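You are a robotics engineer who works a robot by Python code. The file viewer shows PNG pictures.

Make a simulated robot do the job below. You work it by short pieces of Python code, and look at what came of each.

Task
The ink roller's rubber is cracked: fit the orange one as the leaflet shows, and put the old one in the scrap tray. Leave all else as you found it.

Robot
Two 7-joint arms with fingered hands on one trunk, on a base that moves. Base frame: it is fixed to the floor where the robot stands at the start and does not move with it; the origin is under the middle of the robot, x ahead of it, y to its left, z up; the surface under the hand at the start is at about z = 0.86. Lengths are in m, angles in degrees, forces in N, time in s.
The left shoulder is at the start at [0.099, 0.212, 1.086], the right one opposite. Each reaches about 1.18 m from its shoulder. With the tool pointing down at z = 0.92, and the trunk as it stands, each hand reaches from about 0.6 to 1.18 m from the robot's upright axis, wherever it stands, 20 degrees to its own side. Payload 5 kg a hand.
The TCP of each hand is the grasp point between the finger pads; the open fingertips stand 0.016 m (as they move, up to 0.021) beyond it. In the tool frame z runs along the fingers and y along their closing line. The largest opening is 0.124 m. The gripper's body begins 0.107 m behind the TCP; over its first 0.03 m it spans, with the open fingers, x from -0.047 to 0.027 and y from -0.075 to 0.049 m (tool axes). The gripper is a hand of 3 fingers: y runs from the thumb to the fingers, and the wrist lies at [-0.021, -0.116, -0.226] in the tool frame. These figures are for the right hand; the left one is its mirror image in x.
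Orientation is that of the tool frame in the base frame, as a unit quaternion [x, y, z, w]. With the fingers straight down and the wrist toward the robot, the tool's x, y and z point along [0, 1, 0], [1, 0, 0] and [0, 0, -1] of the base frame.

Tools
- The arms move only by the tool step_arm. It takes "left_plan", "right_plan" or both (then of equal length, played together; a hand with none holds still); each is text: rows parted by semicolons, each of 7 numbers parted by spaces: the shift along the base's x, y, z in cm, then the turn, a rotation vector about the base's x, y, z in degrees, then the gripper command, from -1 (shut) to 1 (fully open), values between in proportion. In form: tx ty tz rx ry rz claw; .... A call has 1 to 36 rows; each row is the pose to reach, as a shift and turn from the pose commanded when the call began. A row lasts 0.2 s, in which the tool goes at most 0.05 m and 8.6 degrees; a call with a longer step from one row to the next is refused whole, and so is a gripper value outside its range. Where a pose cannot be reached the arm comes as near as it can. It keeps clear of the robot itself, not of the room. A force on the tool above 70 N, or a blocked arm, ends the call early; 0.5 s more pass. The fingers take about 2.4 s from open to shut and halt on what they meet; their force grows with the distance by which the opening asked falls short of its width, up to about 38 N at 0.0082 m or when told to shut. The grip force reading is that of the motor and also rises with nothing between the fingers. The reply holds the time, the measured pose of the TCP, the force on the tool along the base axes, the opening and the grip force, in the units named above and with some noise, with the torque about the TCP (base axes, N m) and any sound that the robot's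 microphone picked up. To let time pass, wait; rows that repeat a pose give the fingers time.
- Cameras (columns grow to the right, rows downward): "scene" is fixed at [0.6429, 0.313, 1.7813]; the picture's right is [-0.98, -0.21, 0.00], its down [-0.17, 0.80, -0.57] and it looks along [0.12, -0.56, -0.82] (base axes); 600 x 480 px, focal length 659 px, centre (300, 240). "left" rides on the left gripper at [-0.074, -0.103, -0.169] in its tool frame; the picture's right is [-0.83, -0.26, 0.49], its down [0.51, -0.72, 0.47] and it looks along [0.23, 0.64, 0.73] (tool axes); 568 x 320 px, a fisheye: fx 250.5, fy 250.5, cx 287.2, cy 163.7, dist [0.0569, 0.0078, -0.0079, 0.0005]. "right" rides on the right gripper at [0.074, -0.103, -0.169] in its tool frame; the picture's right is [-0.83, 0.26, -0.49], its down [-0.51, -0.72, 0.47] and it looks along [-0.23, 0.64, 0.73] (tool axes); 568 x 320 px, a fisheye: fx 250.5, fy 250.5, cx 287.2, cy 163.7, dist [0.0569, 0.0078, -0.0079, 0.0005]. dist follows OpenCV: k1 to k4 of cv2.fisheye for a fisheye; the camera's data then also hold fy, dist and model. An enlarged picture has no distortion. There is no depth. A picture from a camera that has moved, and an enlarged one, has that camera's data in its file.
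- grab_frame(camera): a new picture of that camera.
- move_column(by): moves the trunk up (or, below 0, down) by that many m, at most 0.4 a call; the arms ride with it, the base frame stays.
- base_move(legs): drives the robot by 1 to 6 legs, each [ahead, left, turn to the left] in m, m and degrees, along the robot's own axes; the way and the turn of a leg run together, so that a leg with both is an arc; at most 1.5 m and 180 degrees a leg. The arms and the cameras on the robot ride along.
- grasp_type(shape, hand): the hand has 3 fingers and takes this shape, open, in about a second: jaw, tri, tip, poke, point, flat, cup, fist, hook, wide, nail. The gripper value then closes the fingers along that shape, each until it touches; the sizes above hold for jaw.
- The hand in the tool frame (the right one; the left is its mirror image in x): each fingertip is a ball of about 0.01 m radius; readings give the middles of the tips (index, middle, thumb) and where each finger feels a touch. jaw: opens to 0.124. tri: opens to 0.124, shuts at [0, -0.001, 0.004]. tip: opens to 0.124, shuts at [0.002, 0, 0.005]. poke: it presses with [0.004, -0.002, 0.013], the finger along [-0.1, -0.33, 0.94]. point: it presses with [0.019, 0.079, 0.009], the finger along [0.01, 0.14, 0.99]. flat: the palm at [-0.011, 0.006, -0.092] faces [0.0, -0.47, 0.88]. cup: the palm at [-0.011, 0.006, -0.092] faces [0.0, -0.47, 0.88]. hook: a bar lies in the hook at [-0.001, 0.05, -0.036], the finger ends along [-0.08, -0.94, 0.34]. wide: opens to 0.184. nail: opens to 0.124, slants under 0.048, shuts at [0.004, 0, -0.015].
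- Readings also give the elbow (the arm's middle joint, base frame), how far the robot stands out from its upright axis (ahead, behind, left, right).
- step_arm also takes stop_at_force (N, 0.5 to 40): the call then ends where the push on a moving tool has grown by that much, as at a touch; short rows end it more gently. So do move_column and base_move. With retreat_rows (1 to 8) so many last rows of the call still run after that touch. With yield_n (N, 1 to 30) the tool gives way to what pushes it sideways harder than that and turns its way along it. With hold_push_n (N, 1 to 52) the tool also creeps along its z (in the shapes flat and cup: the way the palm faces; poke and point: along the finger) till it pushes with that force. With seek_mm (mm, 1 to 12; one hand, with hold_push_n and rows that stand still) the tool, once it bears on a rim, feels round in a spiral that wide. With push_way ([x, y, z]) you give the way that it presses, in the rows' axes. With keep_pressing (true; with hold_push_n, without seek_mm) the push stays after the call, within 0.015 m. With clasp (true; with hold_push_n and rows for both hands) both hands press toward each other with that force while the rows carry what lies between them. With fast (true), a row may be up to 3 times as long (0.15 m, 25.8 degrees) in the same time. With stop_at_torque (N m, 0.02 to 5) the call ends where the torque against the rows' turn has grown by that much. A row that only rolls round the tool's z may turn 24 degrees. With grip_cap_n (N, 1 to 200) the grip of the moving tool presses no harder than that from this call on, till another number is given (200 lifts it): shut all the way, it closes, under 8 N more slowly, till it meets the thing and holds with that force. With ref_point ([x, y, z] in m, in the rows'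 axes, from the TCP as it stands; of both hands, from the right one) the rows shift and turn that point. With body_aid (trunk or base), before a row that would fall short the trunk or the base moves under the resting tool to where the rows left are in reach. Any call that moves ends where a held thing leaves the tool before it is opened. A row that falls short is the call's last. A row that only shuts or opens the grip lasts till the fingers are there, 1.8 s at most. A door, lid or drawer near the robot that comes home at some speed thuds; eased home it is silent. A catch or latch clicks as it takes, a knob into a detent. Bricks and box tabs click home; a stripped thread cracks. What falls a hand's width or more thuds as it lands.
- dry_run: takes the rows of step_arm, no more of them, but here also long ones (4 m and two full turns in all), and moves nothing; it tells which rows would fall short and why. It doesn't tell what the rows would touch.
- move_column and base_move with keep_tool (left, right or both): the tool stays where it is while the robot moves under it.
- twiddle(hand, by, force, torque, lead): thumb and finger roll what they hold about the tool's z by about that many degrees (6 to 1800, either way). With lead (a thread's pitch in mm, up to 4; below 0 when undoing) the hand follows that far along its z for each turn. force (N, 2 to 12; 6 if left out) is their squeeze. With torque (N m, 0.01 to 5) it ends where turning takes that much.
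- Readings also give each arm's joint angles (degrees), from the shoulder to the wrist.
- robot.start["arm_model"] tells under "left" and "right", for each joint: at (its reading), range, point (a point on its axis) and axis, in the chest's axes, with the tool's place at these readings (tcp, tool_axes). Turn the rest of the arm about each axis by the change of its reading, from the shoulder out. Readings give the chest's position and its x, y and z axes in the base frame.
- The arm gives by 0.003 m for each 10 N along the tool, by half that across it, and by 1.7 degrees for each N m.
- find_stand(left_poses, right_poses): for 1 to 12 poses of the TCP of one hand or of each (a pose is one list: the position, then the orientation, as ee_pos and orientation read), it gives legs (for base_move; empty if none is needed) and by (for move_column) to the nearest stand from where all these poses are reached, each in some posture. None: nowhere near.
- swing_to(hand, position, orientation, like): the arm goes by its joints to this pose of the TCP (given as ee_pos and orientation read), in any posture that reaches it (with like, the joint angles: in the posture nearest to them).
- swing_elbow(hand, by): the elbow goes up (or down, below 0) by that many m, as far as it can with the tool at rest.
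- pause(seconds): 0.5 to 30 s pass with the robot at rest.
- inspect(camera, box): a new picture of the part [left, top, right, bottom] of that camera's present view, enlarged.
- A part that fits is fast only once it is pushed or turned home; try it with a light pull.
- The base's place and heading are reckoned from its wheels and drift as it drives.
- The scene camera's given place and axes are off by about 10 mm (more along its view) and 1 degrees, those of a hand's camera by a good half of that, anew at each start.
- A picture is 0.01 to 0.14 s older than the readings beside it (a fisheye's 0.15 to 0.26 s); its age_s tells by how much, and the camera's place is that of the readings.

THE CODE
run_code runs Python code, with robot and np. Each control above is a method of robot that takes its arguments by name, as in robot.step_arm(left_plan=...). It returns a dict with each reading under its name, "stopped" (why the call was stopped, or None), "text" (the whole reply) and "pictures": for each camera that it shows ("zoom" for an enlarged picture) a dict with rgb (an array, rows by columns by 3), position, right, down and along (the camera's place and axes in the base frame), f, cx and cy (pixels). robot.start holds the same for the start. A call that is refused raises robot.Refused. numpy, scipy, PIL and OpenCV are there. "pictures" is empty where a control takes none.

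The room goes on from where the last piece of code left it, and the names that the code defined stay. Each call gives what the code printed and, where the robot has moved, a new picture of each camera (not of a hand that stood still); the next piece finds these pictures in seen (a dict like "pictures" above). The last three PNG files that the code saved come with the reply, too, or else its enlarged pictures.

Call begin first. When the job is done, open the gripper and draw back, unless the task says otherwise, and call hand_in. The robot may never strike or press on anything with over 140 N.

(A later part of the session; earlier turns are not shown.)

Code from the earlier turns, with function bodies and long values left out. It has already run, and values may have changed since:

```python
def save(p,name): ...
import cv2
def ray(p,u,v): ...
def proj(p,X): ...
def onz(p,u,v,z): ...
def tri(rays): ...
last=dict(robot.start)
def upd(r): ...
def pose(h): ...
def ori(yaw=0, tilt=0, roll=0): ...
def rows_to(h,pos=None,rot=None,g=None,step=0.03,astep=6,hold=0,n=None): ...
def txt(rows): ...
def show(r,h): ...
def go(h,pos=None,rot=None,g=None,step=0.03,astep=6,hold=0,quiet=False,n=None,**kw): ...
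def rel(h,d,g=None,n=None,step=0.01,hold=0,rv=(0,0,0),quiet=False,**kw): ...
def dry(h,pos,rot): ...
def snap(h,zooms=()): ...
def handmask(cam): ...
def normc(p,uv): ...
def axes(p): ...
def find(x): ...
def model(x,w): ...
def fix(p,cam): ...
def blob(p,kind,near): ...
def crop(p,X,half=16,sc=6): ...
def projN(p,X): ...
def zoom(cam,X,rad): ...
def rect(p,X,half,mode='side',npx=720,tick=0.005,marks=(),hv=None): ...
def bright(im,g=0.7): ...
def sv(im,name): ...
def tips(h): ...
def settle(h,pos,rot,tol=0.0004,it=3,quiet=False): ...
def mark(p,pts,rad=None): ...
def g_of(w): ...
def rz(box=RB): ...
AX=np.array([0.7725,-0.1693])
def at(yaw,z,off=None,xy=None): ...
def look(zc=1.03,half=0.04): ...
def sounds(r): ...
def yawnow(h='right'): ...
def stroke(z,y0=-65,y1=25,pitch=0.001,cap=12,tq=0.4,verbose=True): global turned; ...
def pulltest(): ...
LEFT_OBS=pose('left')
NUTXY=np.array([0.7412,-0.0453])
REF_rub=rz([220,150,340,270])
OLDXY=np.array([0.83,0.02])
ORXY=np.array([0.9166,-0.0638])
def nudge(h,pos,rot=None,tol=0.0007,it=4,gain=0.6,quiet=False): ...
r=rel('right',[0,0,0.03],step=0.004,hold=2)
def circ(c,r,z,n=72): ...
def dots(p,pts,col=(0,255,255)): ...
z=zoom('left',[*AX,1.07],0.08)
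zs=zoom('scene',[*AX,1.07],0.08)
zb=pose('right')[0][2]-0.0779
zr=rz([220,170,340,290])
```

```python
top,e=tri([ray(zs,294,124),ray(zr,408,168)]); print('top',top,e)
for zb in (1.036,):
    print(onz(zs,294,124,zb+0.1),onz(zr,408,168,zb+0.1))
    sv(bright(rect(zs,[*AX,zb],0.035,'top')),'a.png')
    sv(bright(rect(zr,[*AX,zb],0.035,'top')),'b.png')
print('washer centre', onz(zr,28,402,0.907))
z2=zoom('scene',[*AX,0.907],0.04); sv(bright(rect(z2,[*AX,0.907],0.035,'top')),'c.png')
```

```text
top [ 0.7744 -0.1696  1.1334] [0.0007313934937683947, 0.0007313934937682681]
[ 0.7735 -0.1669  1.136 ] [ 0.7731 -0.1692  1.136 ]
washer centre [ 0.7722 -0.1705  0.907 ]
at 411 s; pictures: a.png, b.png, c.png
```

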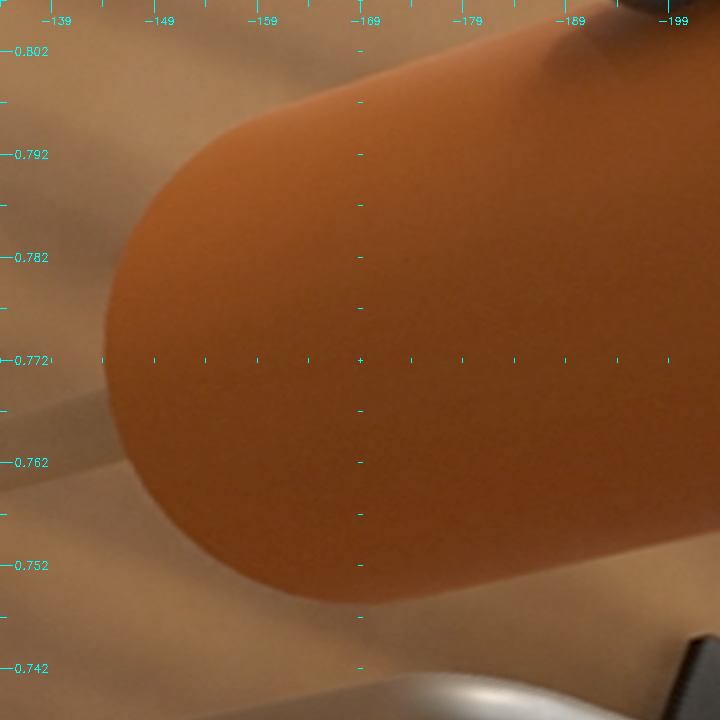

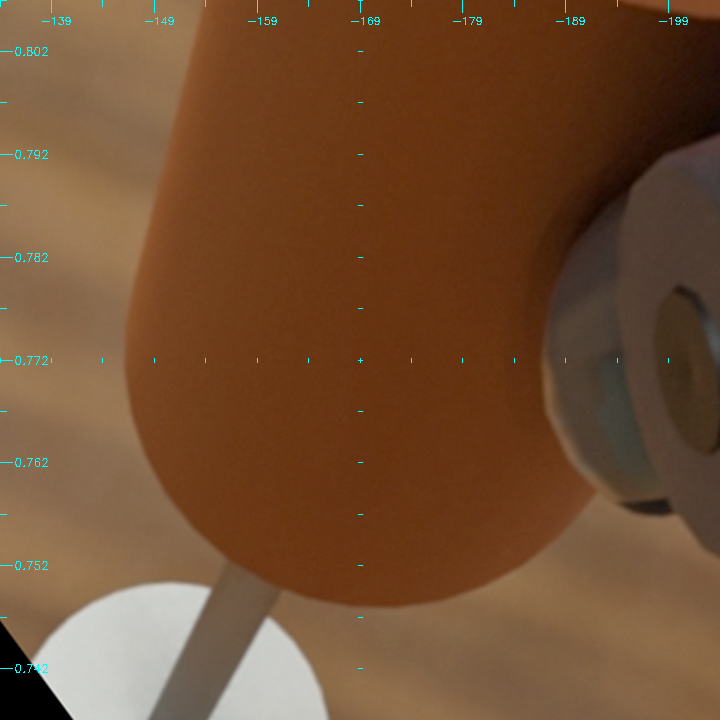

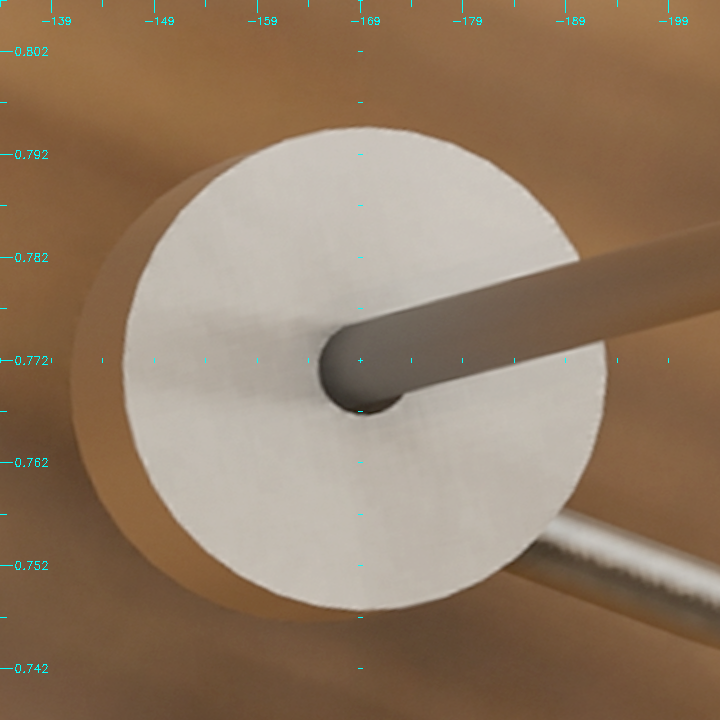

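```python
r=rel('right',[-0.0006,0.0003,-0.014],step=0.001,stop_at_force=3,hold=2); print(r.get('right_mean force'),sounds(r))
if not r['stopped']:
    r=rel('right',[0,0,-0.02],step=0.0015,stop_at_force=4,hold=2); print(r.get('right_mean force'),sounds(r))
z=zoom('left',[*AX,1.04],0.09); sv(bright(rect(z,[*AX,1.04],0.085)),'a.png')
```

```text
t 414.4 right pos [ 0.7712 -0.1673  1.1035] rel [ 9.8  0.2 -0.1] F [0.1, -0.2, -2.5] M [-0.02, 0.0, -0.02] w 0.0388 gf 13.8 stop None
[0.11, -0.36, -2.68] []
t 417.8 right pos [ 0.7713 -0.1684  1.082 ] rel [ 9.8  0.2 -0.1] F [-0.2, 0.6, -2.9] M [0.01, 0.02, 0.03] w 0.0386 gf 14.2 stop None
[0.1, 0.04, -2.39] []
ex [-0.7818 -0.6236  0.    ] cam [0.5707 0.0837 1.0714] px/mm 4.235
at 418 s; pictures: scene, right, a.png
```

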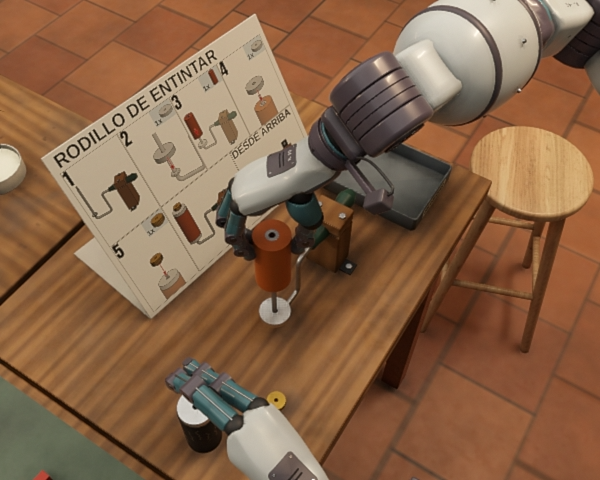

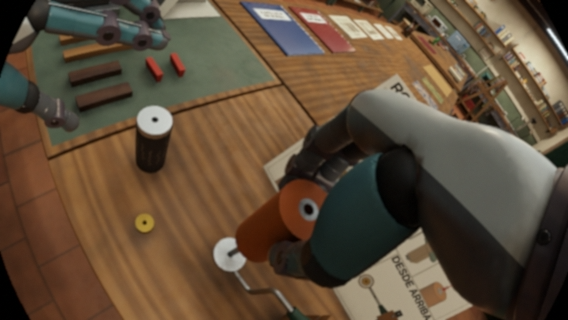

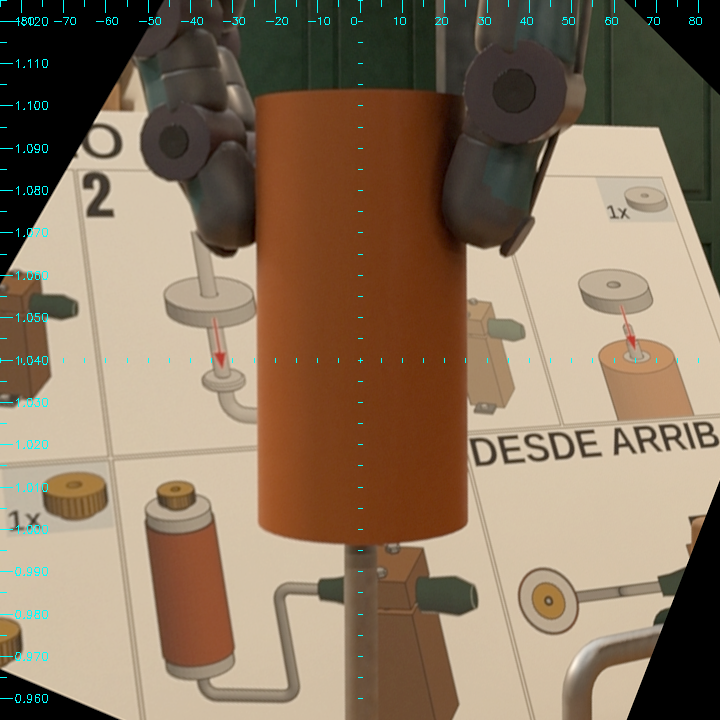

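```python
for dz in (-0.04,-0.04,-0.02):
    p=pose('right')[0]; d=(AX-p[:2])*0.5
    r=rel('right',[d[0],d[1],dz],step=0.003 if dz<-0.03 else 0.0015,stop_at_force=5,hold=2); print(r.get('right_mean force'),sounds(r))
    if r['stopped']: break
r=upd(robot.pause(seconds=0.5)); print(r['right_mean force'])
z=zoom('left',[*AX,0.96],0.09); sv(bright(rect(z,[*AX,0.96],0.085)),'a.png')
```

```text
t 421.2 right pos [ 0.7724 -0.1691  1.0442] rel [ 9.8  0.2 -0.1] F [-0.5, 1.0, -3.1] M [0.04, 0.05, -0.02] w 0.0389 gf 14.4 stop None
[0.12, 0.42, -1.91] []
t 424.6 right pos [ 0.7721 -0.1695  1.0037] rel [ 9.8  0.2 -0.1] F [0.9, 0.9, -2.7] M [-0.02, 0.04, -0.02] w 0.0385 gf 14.0 stop None
[-0.17, 0.08, -2.16] []
t 427.8 right pos [ 0.7728 -0.1684  0.9884] rel [ 9.8  0.2 -0.1] F [0.0, 0.8, -1.7] M [-0.02, 0.04, -0.01] w 0.0391 gf 13.8 stop stopped in row 13 (right hand): the force on the tool changed by as much as was asked; the commanded pose now lies on the row's line, as far along as the tool got
None []
[-0.37, 0.01, -1.39]
ex [-0.7816 -0.6238  0.    ] cam [0.5706 0.0837 1.0714] px/mm 4.235
at 428 s; pictures: scene, right, a.png
```

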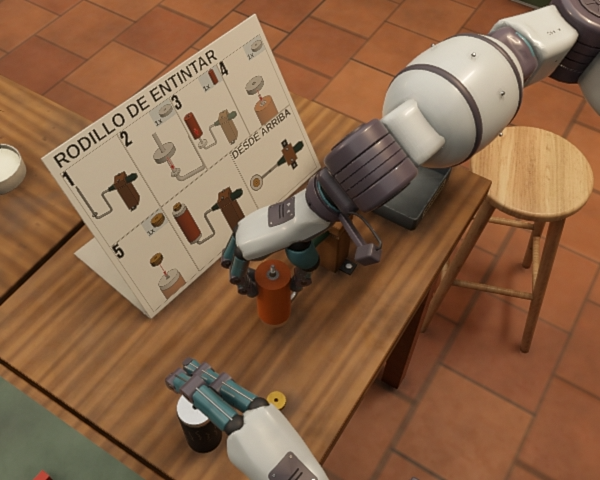

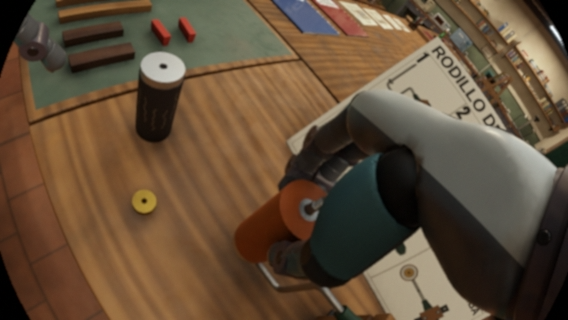

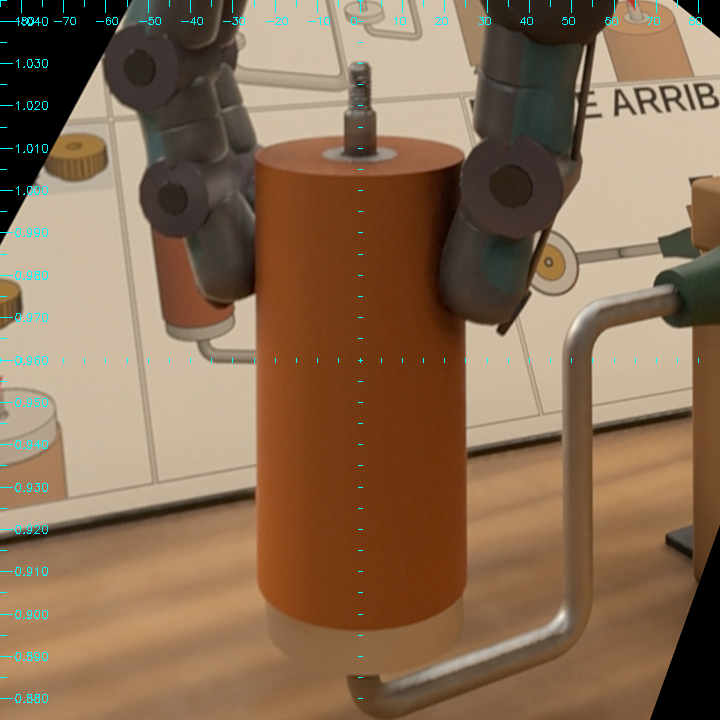

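```python
rel('right',[0,0,0],g=-0.1,hold=1)
rel('right',[0,0,0],g=0.15,hold=1)
rel('right',[0,0,0.09],step=0.01)
LEFT_MID=([0.76,0.26,1.03],ori(-30,50))
print(dry('left',*LEFT_MID)); 
go('left',[0.76,0.26,1.07],ori(-30,50))
go('right',[*OLDXY,1.08],ori(0),step=0.02)
go('right',[*OLDXY,1.02],ori(0),step=0.02)
upd(robot.pause(seconds=0.5))
z=zoom('right',[*OLDXY,0.97],0.035); sv(rect(z,[*OLDXY,0.9695],0.03,'top'),'a.png')
z=zoom('scene',[*OLDXY,0.97],0.035); sv(rect(z,[*OLDXY,0.9695],0.03,'top'),'b.png')
z=zoom('left',[*OLDXY,0.97],0.05); sv(bright(rect(z,[*OLDXY,0.97],0.045)),'c.png')
```

```text
t 429.8 right pos [ 0.7729 -0.1684  0.9884] rel [ 9.8  0.2 -0.1] F [-1.1, 0.3, 0.6] M [-0.01, 0.01, 0.02] w 0.0549 gf 0.1 stop None
t 430.8 right pos [ 0.7729 -0.1684  0.9884] rel [ 9.8  0.2 -0.1] F [0.3, -0.3, -0.1] M [0.03, 0.01, 0.01] w 0.0691 gf 0.0 stop None
t 433.1 right pos [ 0.773  -0.1675  1.078 ] rel [ 9.8  0.2 -0.1] F [-0.6, -0.5, 0.8] M [0.02, 0.01, 0.02] w 0.0692 gf 0.0 stop None
every row is in reach
left fingertips at the last pose, as now bent (base frame): [[0.797, 0.228, 1.082], [0.811, 0.249, 1.082], [0.721, 0.282, 0.974]]
t 434.9 left pos [0.7591 0.2609 1.0704] rel [-29.6 -50.1  -0.4] F [0.2, -0.5, 1.3] M [-0.03, 0.01, 0.0] w 0.1239 gf 0.0 stop None
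t 437.4 right pos [0.8288 0.0197 1.0795] rel [ 0.1  0.  -0.2] F [0.6, 0.3, 0.8] M [-0.02, 0.0, 0.0] w 0.0692 gf 0.0 stop None
t 438.5 right pos [0.8299 0.0189 1.0202] rel [ 0.2  0.1 -0.1] F [-0.2, -0.3, -0.5] M [0.01, -0.01, -0.01] w 0.0692 gf 0.1 stop None
ex [-0.6931 -0.7208  0.    ] cam [0.552  0.2873 1.094 ] px/mm 8.0
at 439 s; pictures: scene, right, left, a.png, b.png, c.png
```

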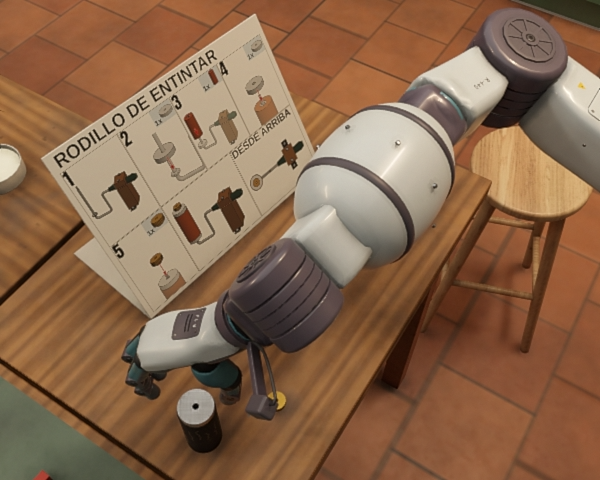

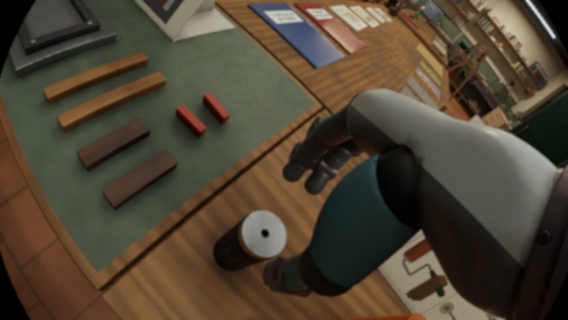

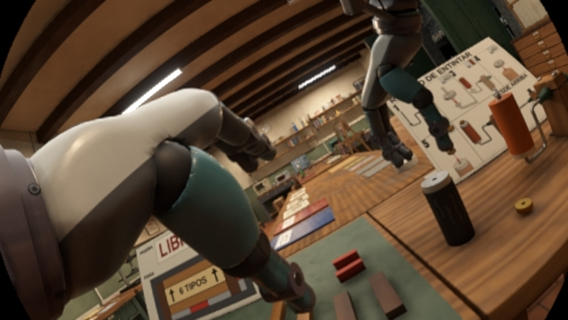

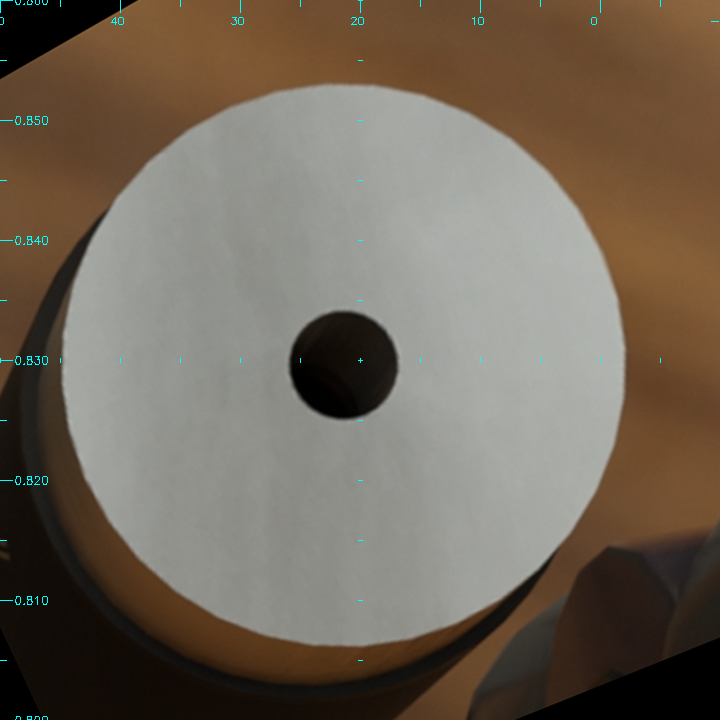

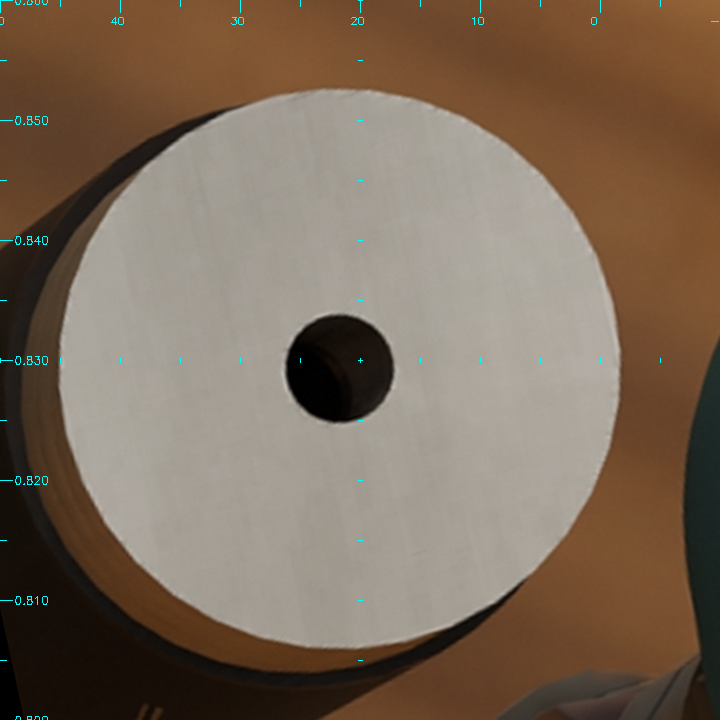

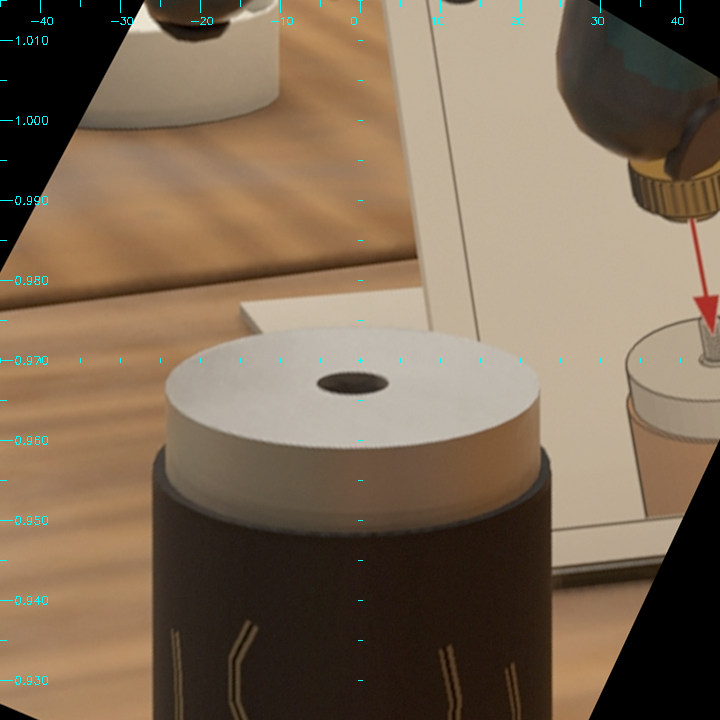

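```python
WXY=np.array([0.8297,0.0213])
r=go('right',[*WXY,0.971],ori(0),step=0.006,g=0.0,stop_at_force=3)
nudge('right',[*WXY,0.9705],ori(0),tol=0.0008)
r=rel('right',[0,0,0],g=-0.14,hold=1); print(r['right_fingertips'],r.get('right_touch'))
T=tips('right'); print(T)
z=zoom('left',[*WXY,0.97],0.055); sv(bright(rect(mark(z,T),[*WXY,0.97],0.05)),'a.png')
z=zoom('scene',[*WXY,0.97],0.05); sv(bright(z['rgb']),'b.png')
sv(bright(rz([235,160,345,270])['rgb']),'c.png')
```

```text
t 441.6 right pos [0.8311 0.0215 0.9712] rel [-0.3  0.2 -0.2] F [-0.4, 0.1, 0.0] M [-0.03, -0.02, 0.04] w 0.0618 gf 0.1 stop None
t 443.4 right pos [0.8297 0.0207 0.9701] rel [ 0.2 -0.   0.2] F [-0.2, -1.0, -0.8] M [0.01, -0.03, -0.03] w 0.0618 gf 0.0 stop None
t 444.5 right pos [0.8297 0.0207 0.9701] rel [ 0.2 -0.   0.2] F [-0.5, -0.1, 0.5] M [-0.02, 0.0, 0.02] w 0.0532 gf 0.1 stop None
[[0.0114, 0.0361, 0.0051], [-0.0121, 0.0358, 0.005], [-0.0007, -0.0365, 0.0039]] None
[[0.8658 0.0322 0.965 ]
 [0.8655 0.0087 0.9651]
 [0.7932 0.0199 0.9662]]
ex [-0.6916 -0.7223  0.    ] cam [0.5519 0.2873 1.094 ] px/mm 7.2
at 445 s; pictures: scene, right, a.png, b.png, c.png
```

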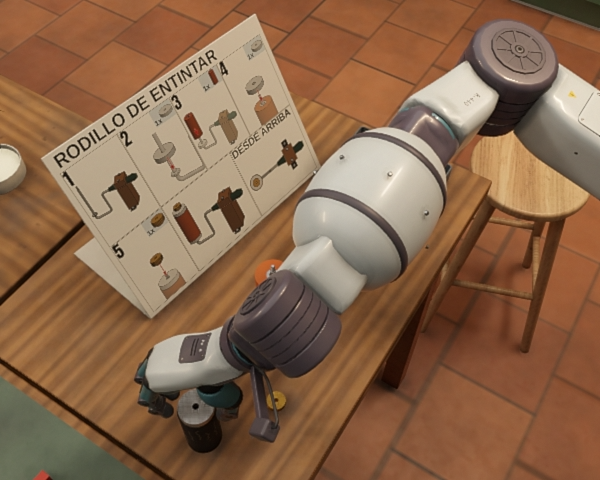

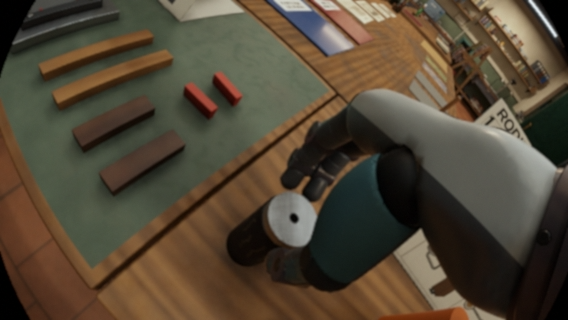

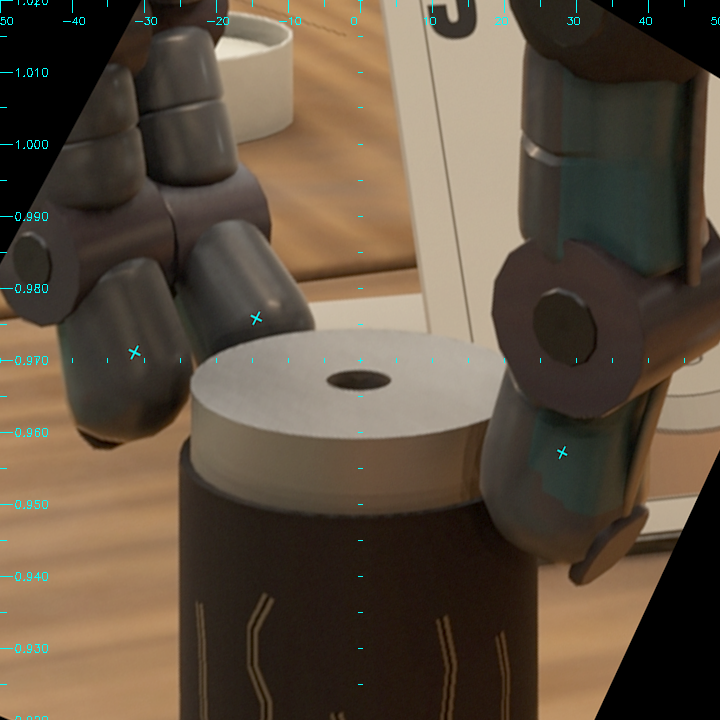

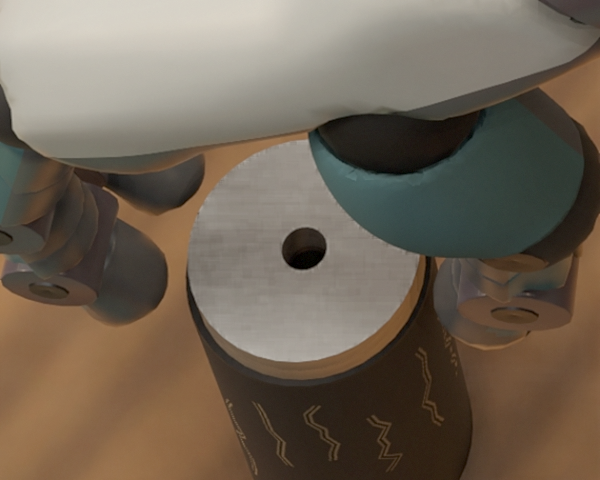

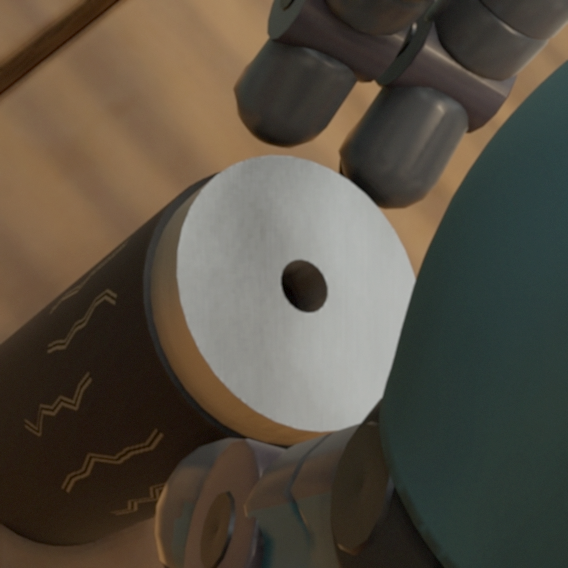

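```python
r=rel('right',[0,0,0.0005],g=-1,hold=4,grip_cap_n=5); print(r['right_fingertips'],r.get('right_touch'),r['right_mean force'])
r=rel('right',[0,0,0.008],step=0.001,hold=3); print(r['right_fingertips'],r.get('right_touch'),r['right_mean force'],sounds(r))
z=zoom('left',[*WXY,0.97],0.055); sv(bright(rect(z,[*WXY,0.97],0.05)),'a.png')
sv(bright(rz([235,160,345,270])['rgb']),'c.png')
```

```text
t 446.3 right pos [0.8297 0.021  0.9717] rel [ 0.2 -0.1  0.1] F [-0.1, 0.5, 0.3] M [-0.02, -0.02, 0.0] w 0.0389 gf 5.2 stop None
[[0.0136, 0.0284, 0.0053], [-0.0134, 0.0288, 0.0052], [0.0002, -0.0307, 0.0032]] [[0.01, 0.0215, 0.0052], [-0.0075, 0.022, 0.0054], [0.0009, -0.022, 0.0034]] [-0.42, 0.22, 0.17]
t 448.6 right pos [0.829  0.0206 0.9796] rel [ 0.2 -0.   0.2] F [-0.2, -0.8, -1.1] M [-0.02, 0.04, 0.02] w 0.0389 gf 4.7 stop None
[[0.0136, 0.0284, 0.0053], [-0.0134, 0.0288, 0.0052], [0.0002, -0.0307, 0.0032]] [[0.0107, 0.021, 0.0052], [-0.0087, 0.0227, 0.0052], [0.0014, -0.022, 0.0029]] [-0.21, 0.16, -0.27] []
ex [-0.6917 -0.7221  0.    ] cam [0.552  0.2873 1.094 ] px/mm 7.2
at 449 s; pictures: scene, right, a.png, c.png
```

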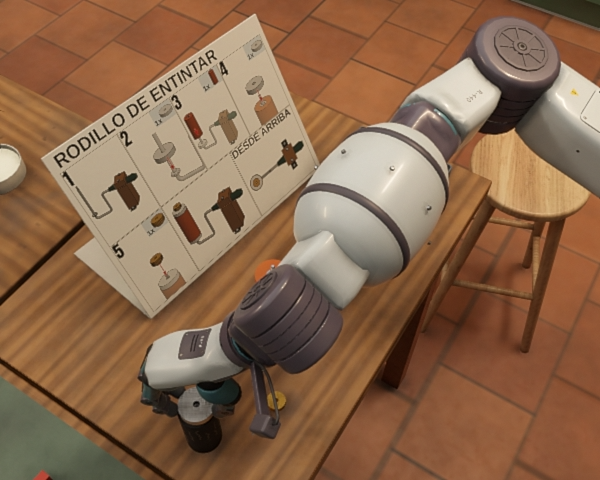

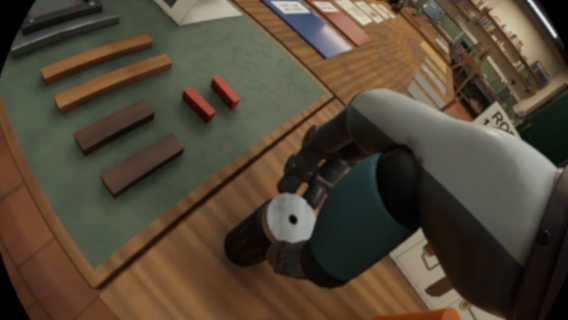

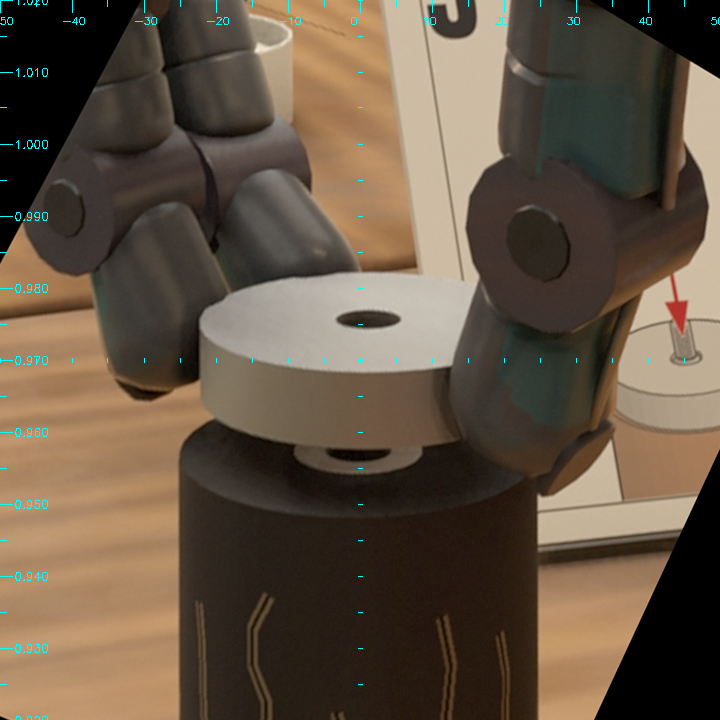

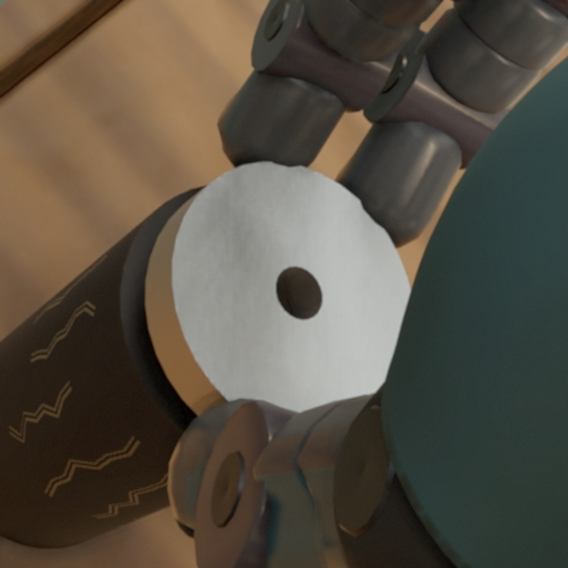

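```python
go('right',[*WXY,1.085],ori(0),step=0.015)
go('right',[*AX,1.085],ori(10),step=0.015)
go('left',*LEFT_OBS)
go('right',[*AX,1.050],ori(10),step=0.005)
nudge('right',[*AX,1.049],ori(10))
z=zoom('left',[*AX,1.03],0.045); sv(bright(rect(z,[*AX,1.03],0.04)),'a.png')
zt=pose('right')[0][2]-0.003
zs=zoom('scene',[*AX,zt],0.04); sv(bright(rect(zs,[*AX,zt],0.03,'top')),'b.png')
zr=rz([235,160,345,270]); sv(bright(rect(zr,[*AX,zt],0.03,'top')),'c.png')
```

```text
t 450.7 right pos [0.8291 0.0227 1.0855] rel [-0.3 -0.1  0.1] F [0.7, -0.2, -0.7] M [0.02, 0.01, -0.01] w 0.0387 gf 5.3 stop None
t 454.0 right pos [ 0.7751 -0.1716  1.0842] rel [10.5 -0.2 -0. ] F [0.0, -0.3, 0.1] M [-0.01, 0.0, 0.0] w 0.0387 gf 5.0 stop None
t 456.0 left pos [0.7768 0.0595 1.0497] rel [-29.6 -49.5   0. ] F [0.4, 0.8, 0.6] M [-0.01, -0.03, 0.02] w 0.1239 gf 0.1 stop None
t 457.7 right pos [ 0.7702 -0.1689  1.0498] rel [10.  -0.1 -0.2] F [0.3, -0.2, -1.0] M [-0.03, -0.01, -0.02] w 0.0387 gf 4.8 stop None
t 462.5 right pos [ 0.7735 -0.1692  1.0502] rel [ 9.8 -0.1 -0.2] F [-0.7, -0.8, 0.4] M [-0.01, 0.01, 0.01] w 0.0387 gf 4.8 stop None
ex [-0.7803 -0.6254  0.    ] cam [0.5683 0.0855 1.0748] px/mm 9.0
at 463 s; pictures: scene, right, left, a.png, b.png, c.png
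```

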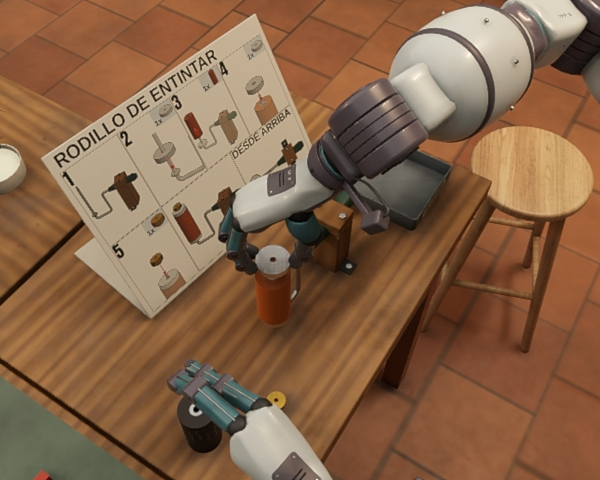

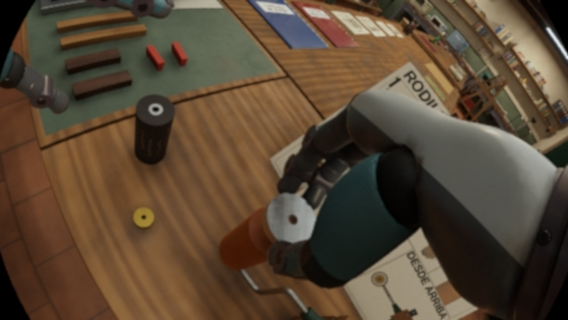

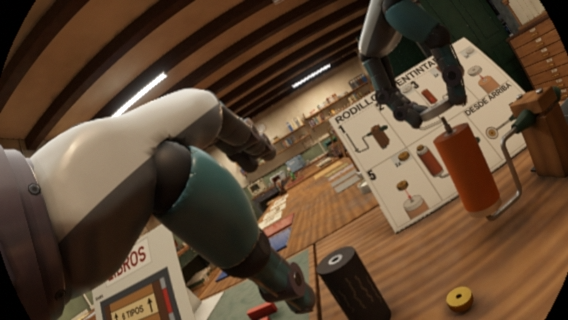

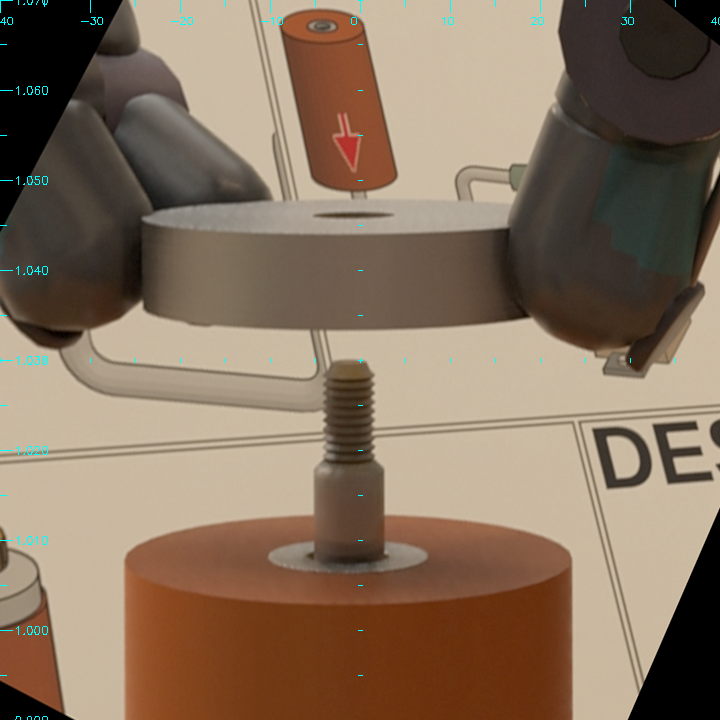

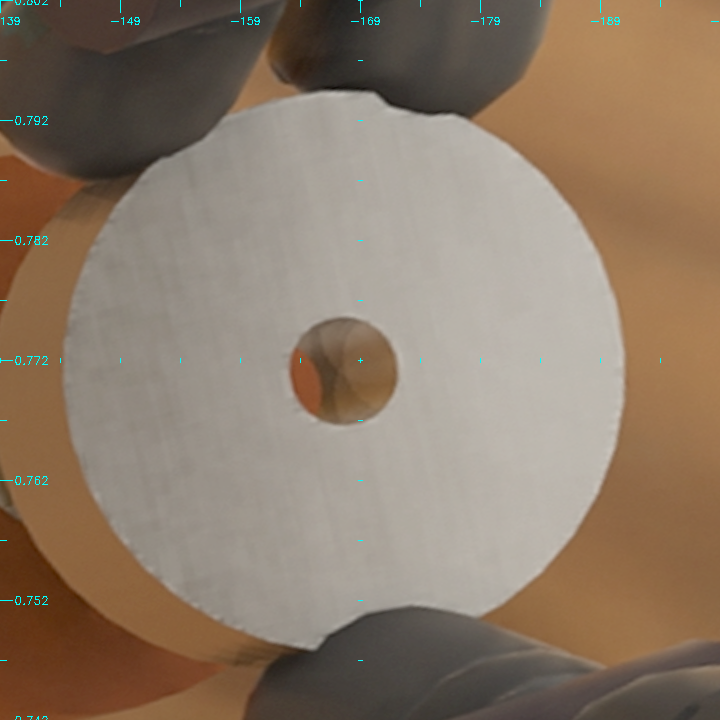

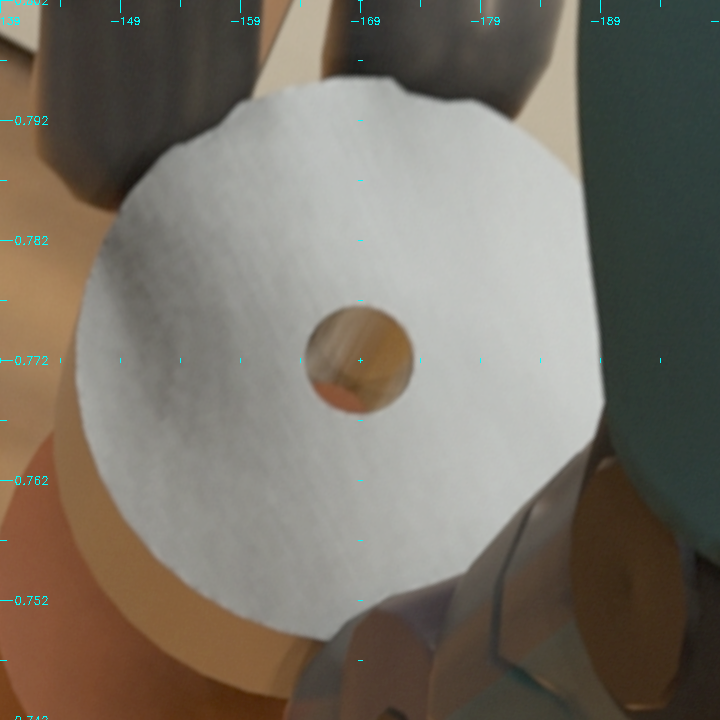

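```python
r=rel('right',[0.0004,-0.0003,-0.013],step=0.001,stop_at_force=2.5,hold=2); print(r.get('right_mean force'),sounds(r))
z=zoom('left',[*AX,1.02],0.045); sv(bright(rect(z,[*AX,1.02],0.04)),'b.png')
if not r['stopped']:
    r=rel('right',[0,0,-0.0165],step=0.001,stop_at_force=2.5,hold=2); print(r.get('right_mean force'),sounds(r),r.get('right_touch'))
z=zoom('left',[*AX,1.02],0.045); sv(bright(rect(z,[*AX,1.02],0.04)),'a.png')
sv(bright(rz([235,160,345,270])['rgb']),'c.png')
```

```text
t 465.9 right pos [ 0.773  -0.1701  1.035 ] rel [10.4  0.4 -0. ] F [0.2, -0.8, -0.8] M [0.0, -0.02, 0.0] w 0.0387 gf 4.9 stop None
[0.04, 0.4, -0.13] []
ex [-0.7801 -0.6256  0.    ] cam [0.5682 0.0855 1.0749] px/mm 9.0
t 468.0 right pos [ 0.7726 -0.1696  1.0292] rel [10.4  0.4 -0. ] F [0.2, -0.1, -1.0] M [0.0, -0.02, 0.03] w 0.0391 gf 5.3 stop stopped in row 8 (right hand): the force on the tool changed by as much as was asked; the commanded pose now lies on the row's line, as far along as the tool got
None [] [[0.0103, 0.0205, 0.0047], [-0.0084, 0.0218, 0.0053], [0.0007, -0.022, 0.0031]]
ex [-0.7804 -0.6253  0.    ] cam [0.5684 0.0855 1.0748] px/mm 9.0
at 468 s; pictures: scene, right, b.png, a.png, c.png
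```

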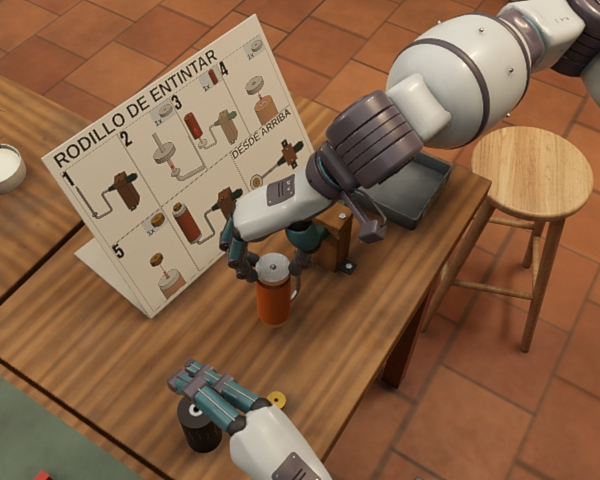

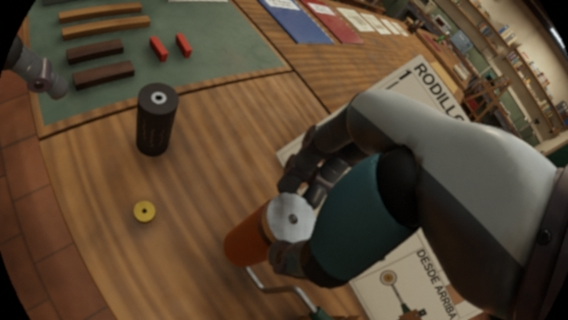

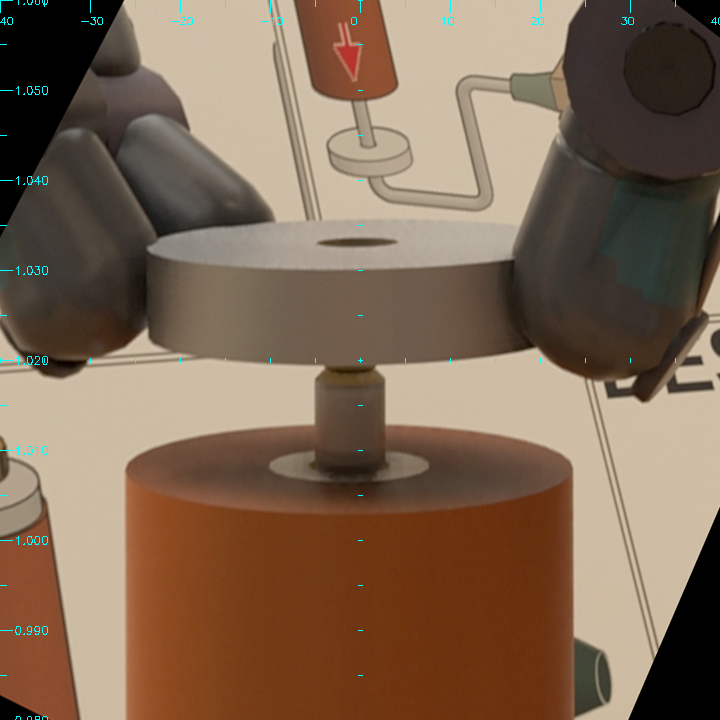

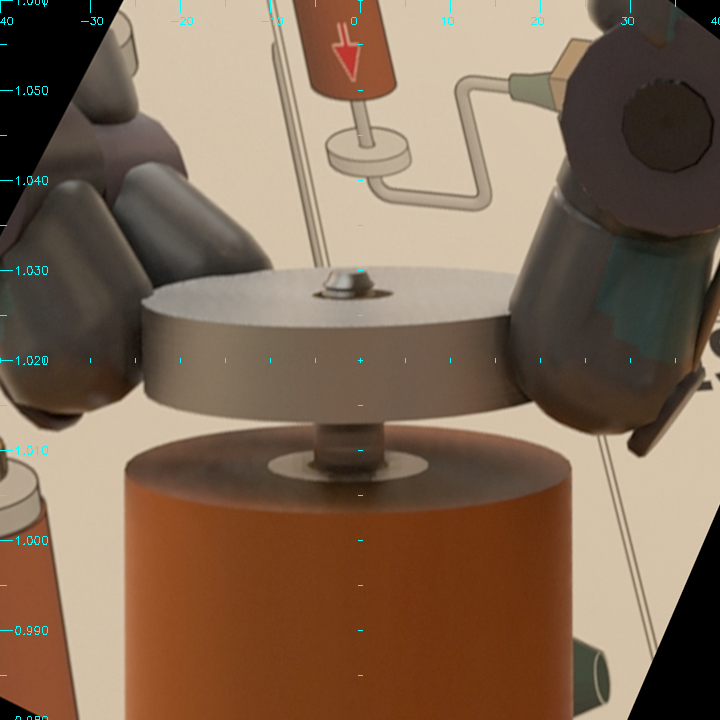

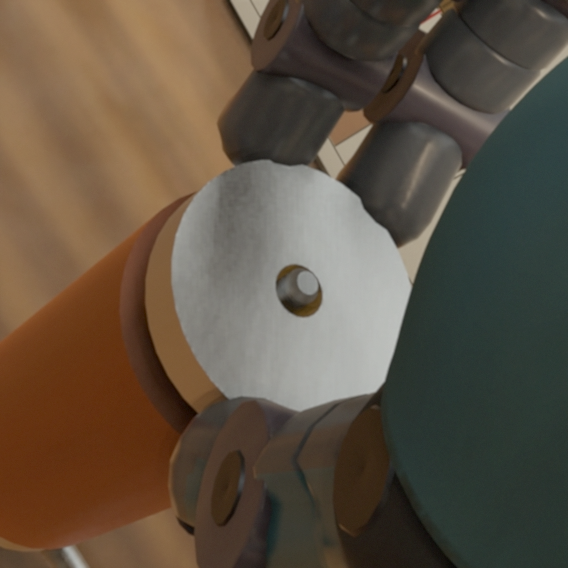

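```python
r=rel('right',[0.0005,0.0004,0],n=1,hold=1)
r=rel('right',[0,0,-0.0105],step=0.001,stop_at_force=4,hold=2); print(r.get('right_mean force'),sounds(r),r.get('right_touch'))
z=zoom('left',[*AX,1.02],0.045); sv(bright(rect(z,[*AX,1.02],0.04)),'a.png')
```

```text
t 468.6 right pos [ 0.7732 -0.1683  1.0297] rel [10.4  0.4 -0. ] F [-0.5, -0.1, -0.7] M [-0.04, 0.01, 0.02] w 0.0391 gf 4.5 stop None
t 471.4 right pos [ 0.7734 -0.1681  1.0211] rel [10.3  0.3 -0.1] F [0.1, 0.5, 0.7] M [0.02, 0.0, -0.01] w 0.0391 gf 5.1 stop None
[-0.03, -0.31, 0.55] [] [[0.0096, 0.0214, 0.0054], [-0.008, 0.0225, 0.005], [0.0007, -0.0218, 0.0029]]
ex [-0.7801 -0.6256  0.    ] cam [0.5682 0.0855 1.0749] px/mm 9.0
at 471 s; pictures: scene, right, a.png
```

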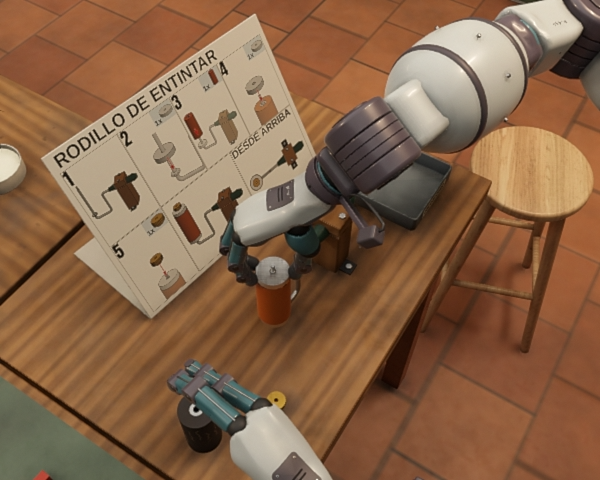

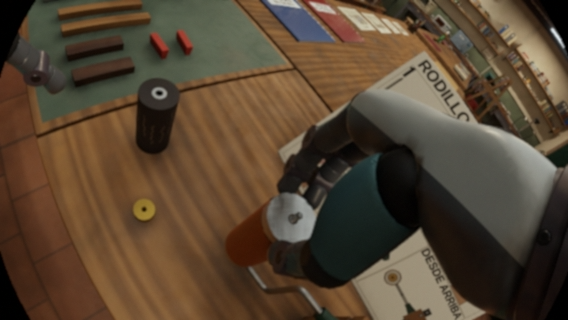

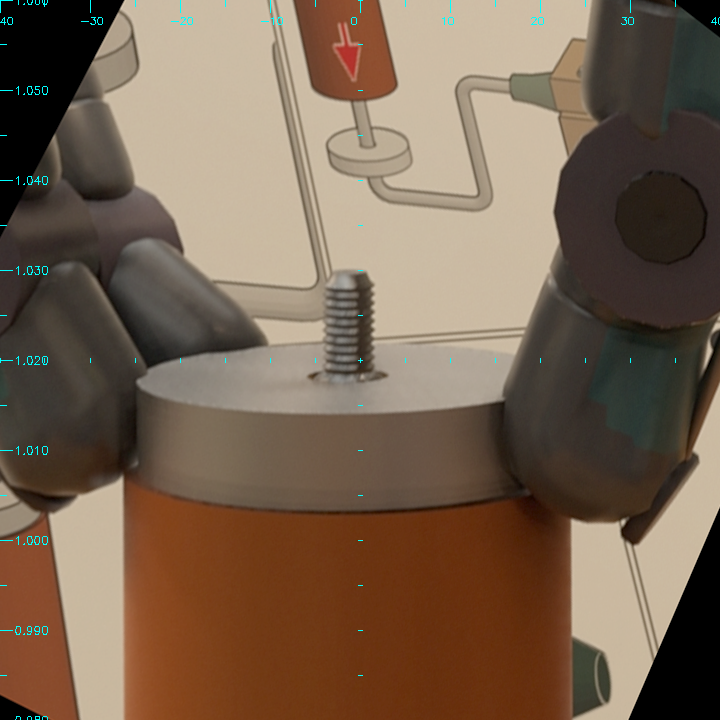

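```python
rel('right',[0,0,0],g=-0.15,hold=1)
rel('right',[0,0,0],g=0.0,hold=1)
rel('right',[0,0,0.065],step=0.01)
z=zoom('left',[*AX,1.02],0.045); sv(bright(rect(z,[*AX,1.02],0.04)),'a.png')
go('left',[0.76,0.26,1.07],ori(-30,50))
go('right',[*NUTXY,1.085],ori(0),step=0.02,g=-0.35)
go('right',[*NUTXY,0.915],ori(0),step=0.02)
upd(robot.pause(seconds=0.5))
z=zoom('right',[*NUTXY,0.874],0.03); sv(rect(z,[*NUTXY,0.8735],0.025,'top'),'b.png')
z=zoom('scene',[*NUTXY,0.874],0.03); sv(rect(z,[*NUTXY,0.8735],0.025,'top'),'c.png')
```

```text
t 473.0 right pos [ 0.7734 -0.1681  1.0207] rel [10.3  0.3 -0.1] F [0.1, 0.1, -0.5] M [0.01, 0.0, -0.02] w 0.0506 gf 0.0 stop None
t 474.0 right pos [ 0.7734 -0.1681  1.0207] rel [10.3  0.3 -0.1] F [-0.5, 0.5, 0.2] M [0.0, 0.01, -0.01] w 0.0601 gf 0.0 stop None
t 475.9 right pos [ 0.7744 -0.1704  1.0851] rel [10.3  0.3 -0.1] F [0.4, 0.5, 0.3] M [0.02, 0.01, -0.01] w 0.0601 gf 0.1 stop None
ex [-0.7803 -0.6254  0.    ] cam [0.5683 0.0855 1.0746] px/mm 9.0
t 477.8 left pos [0.7596 0.2622 1.0697] rel [-30.1 -49.7   0. ] F [0.5, -0.4, 0.3] M [0.0, -0.01, -0.02] w 0.1239 gf 0.1 stop None
t 479.8 right pos [ 0.7405 -0.0446  1.0848] rel [-0.3 -0.1  0.1] F [-0.2, 0.1, 0.3] M [0.02, 0.0, 0.03] w 0.0404 gf 0.0 stop None
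t 482.0 right pos [ 0.7419 -0.0443  0.9146] rel [ 0.3 -0.1  0.1] F [-0.1, 0.7, 0.4] M [0.02, 0.05, -0.02] w 0.0404 gf 0.0 stop None
at 483 s; pictures: scene, right, left, a.png, b.png, c.png
```

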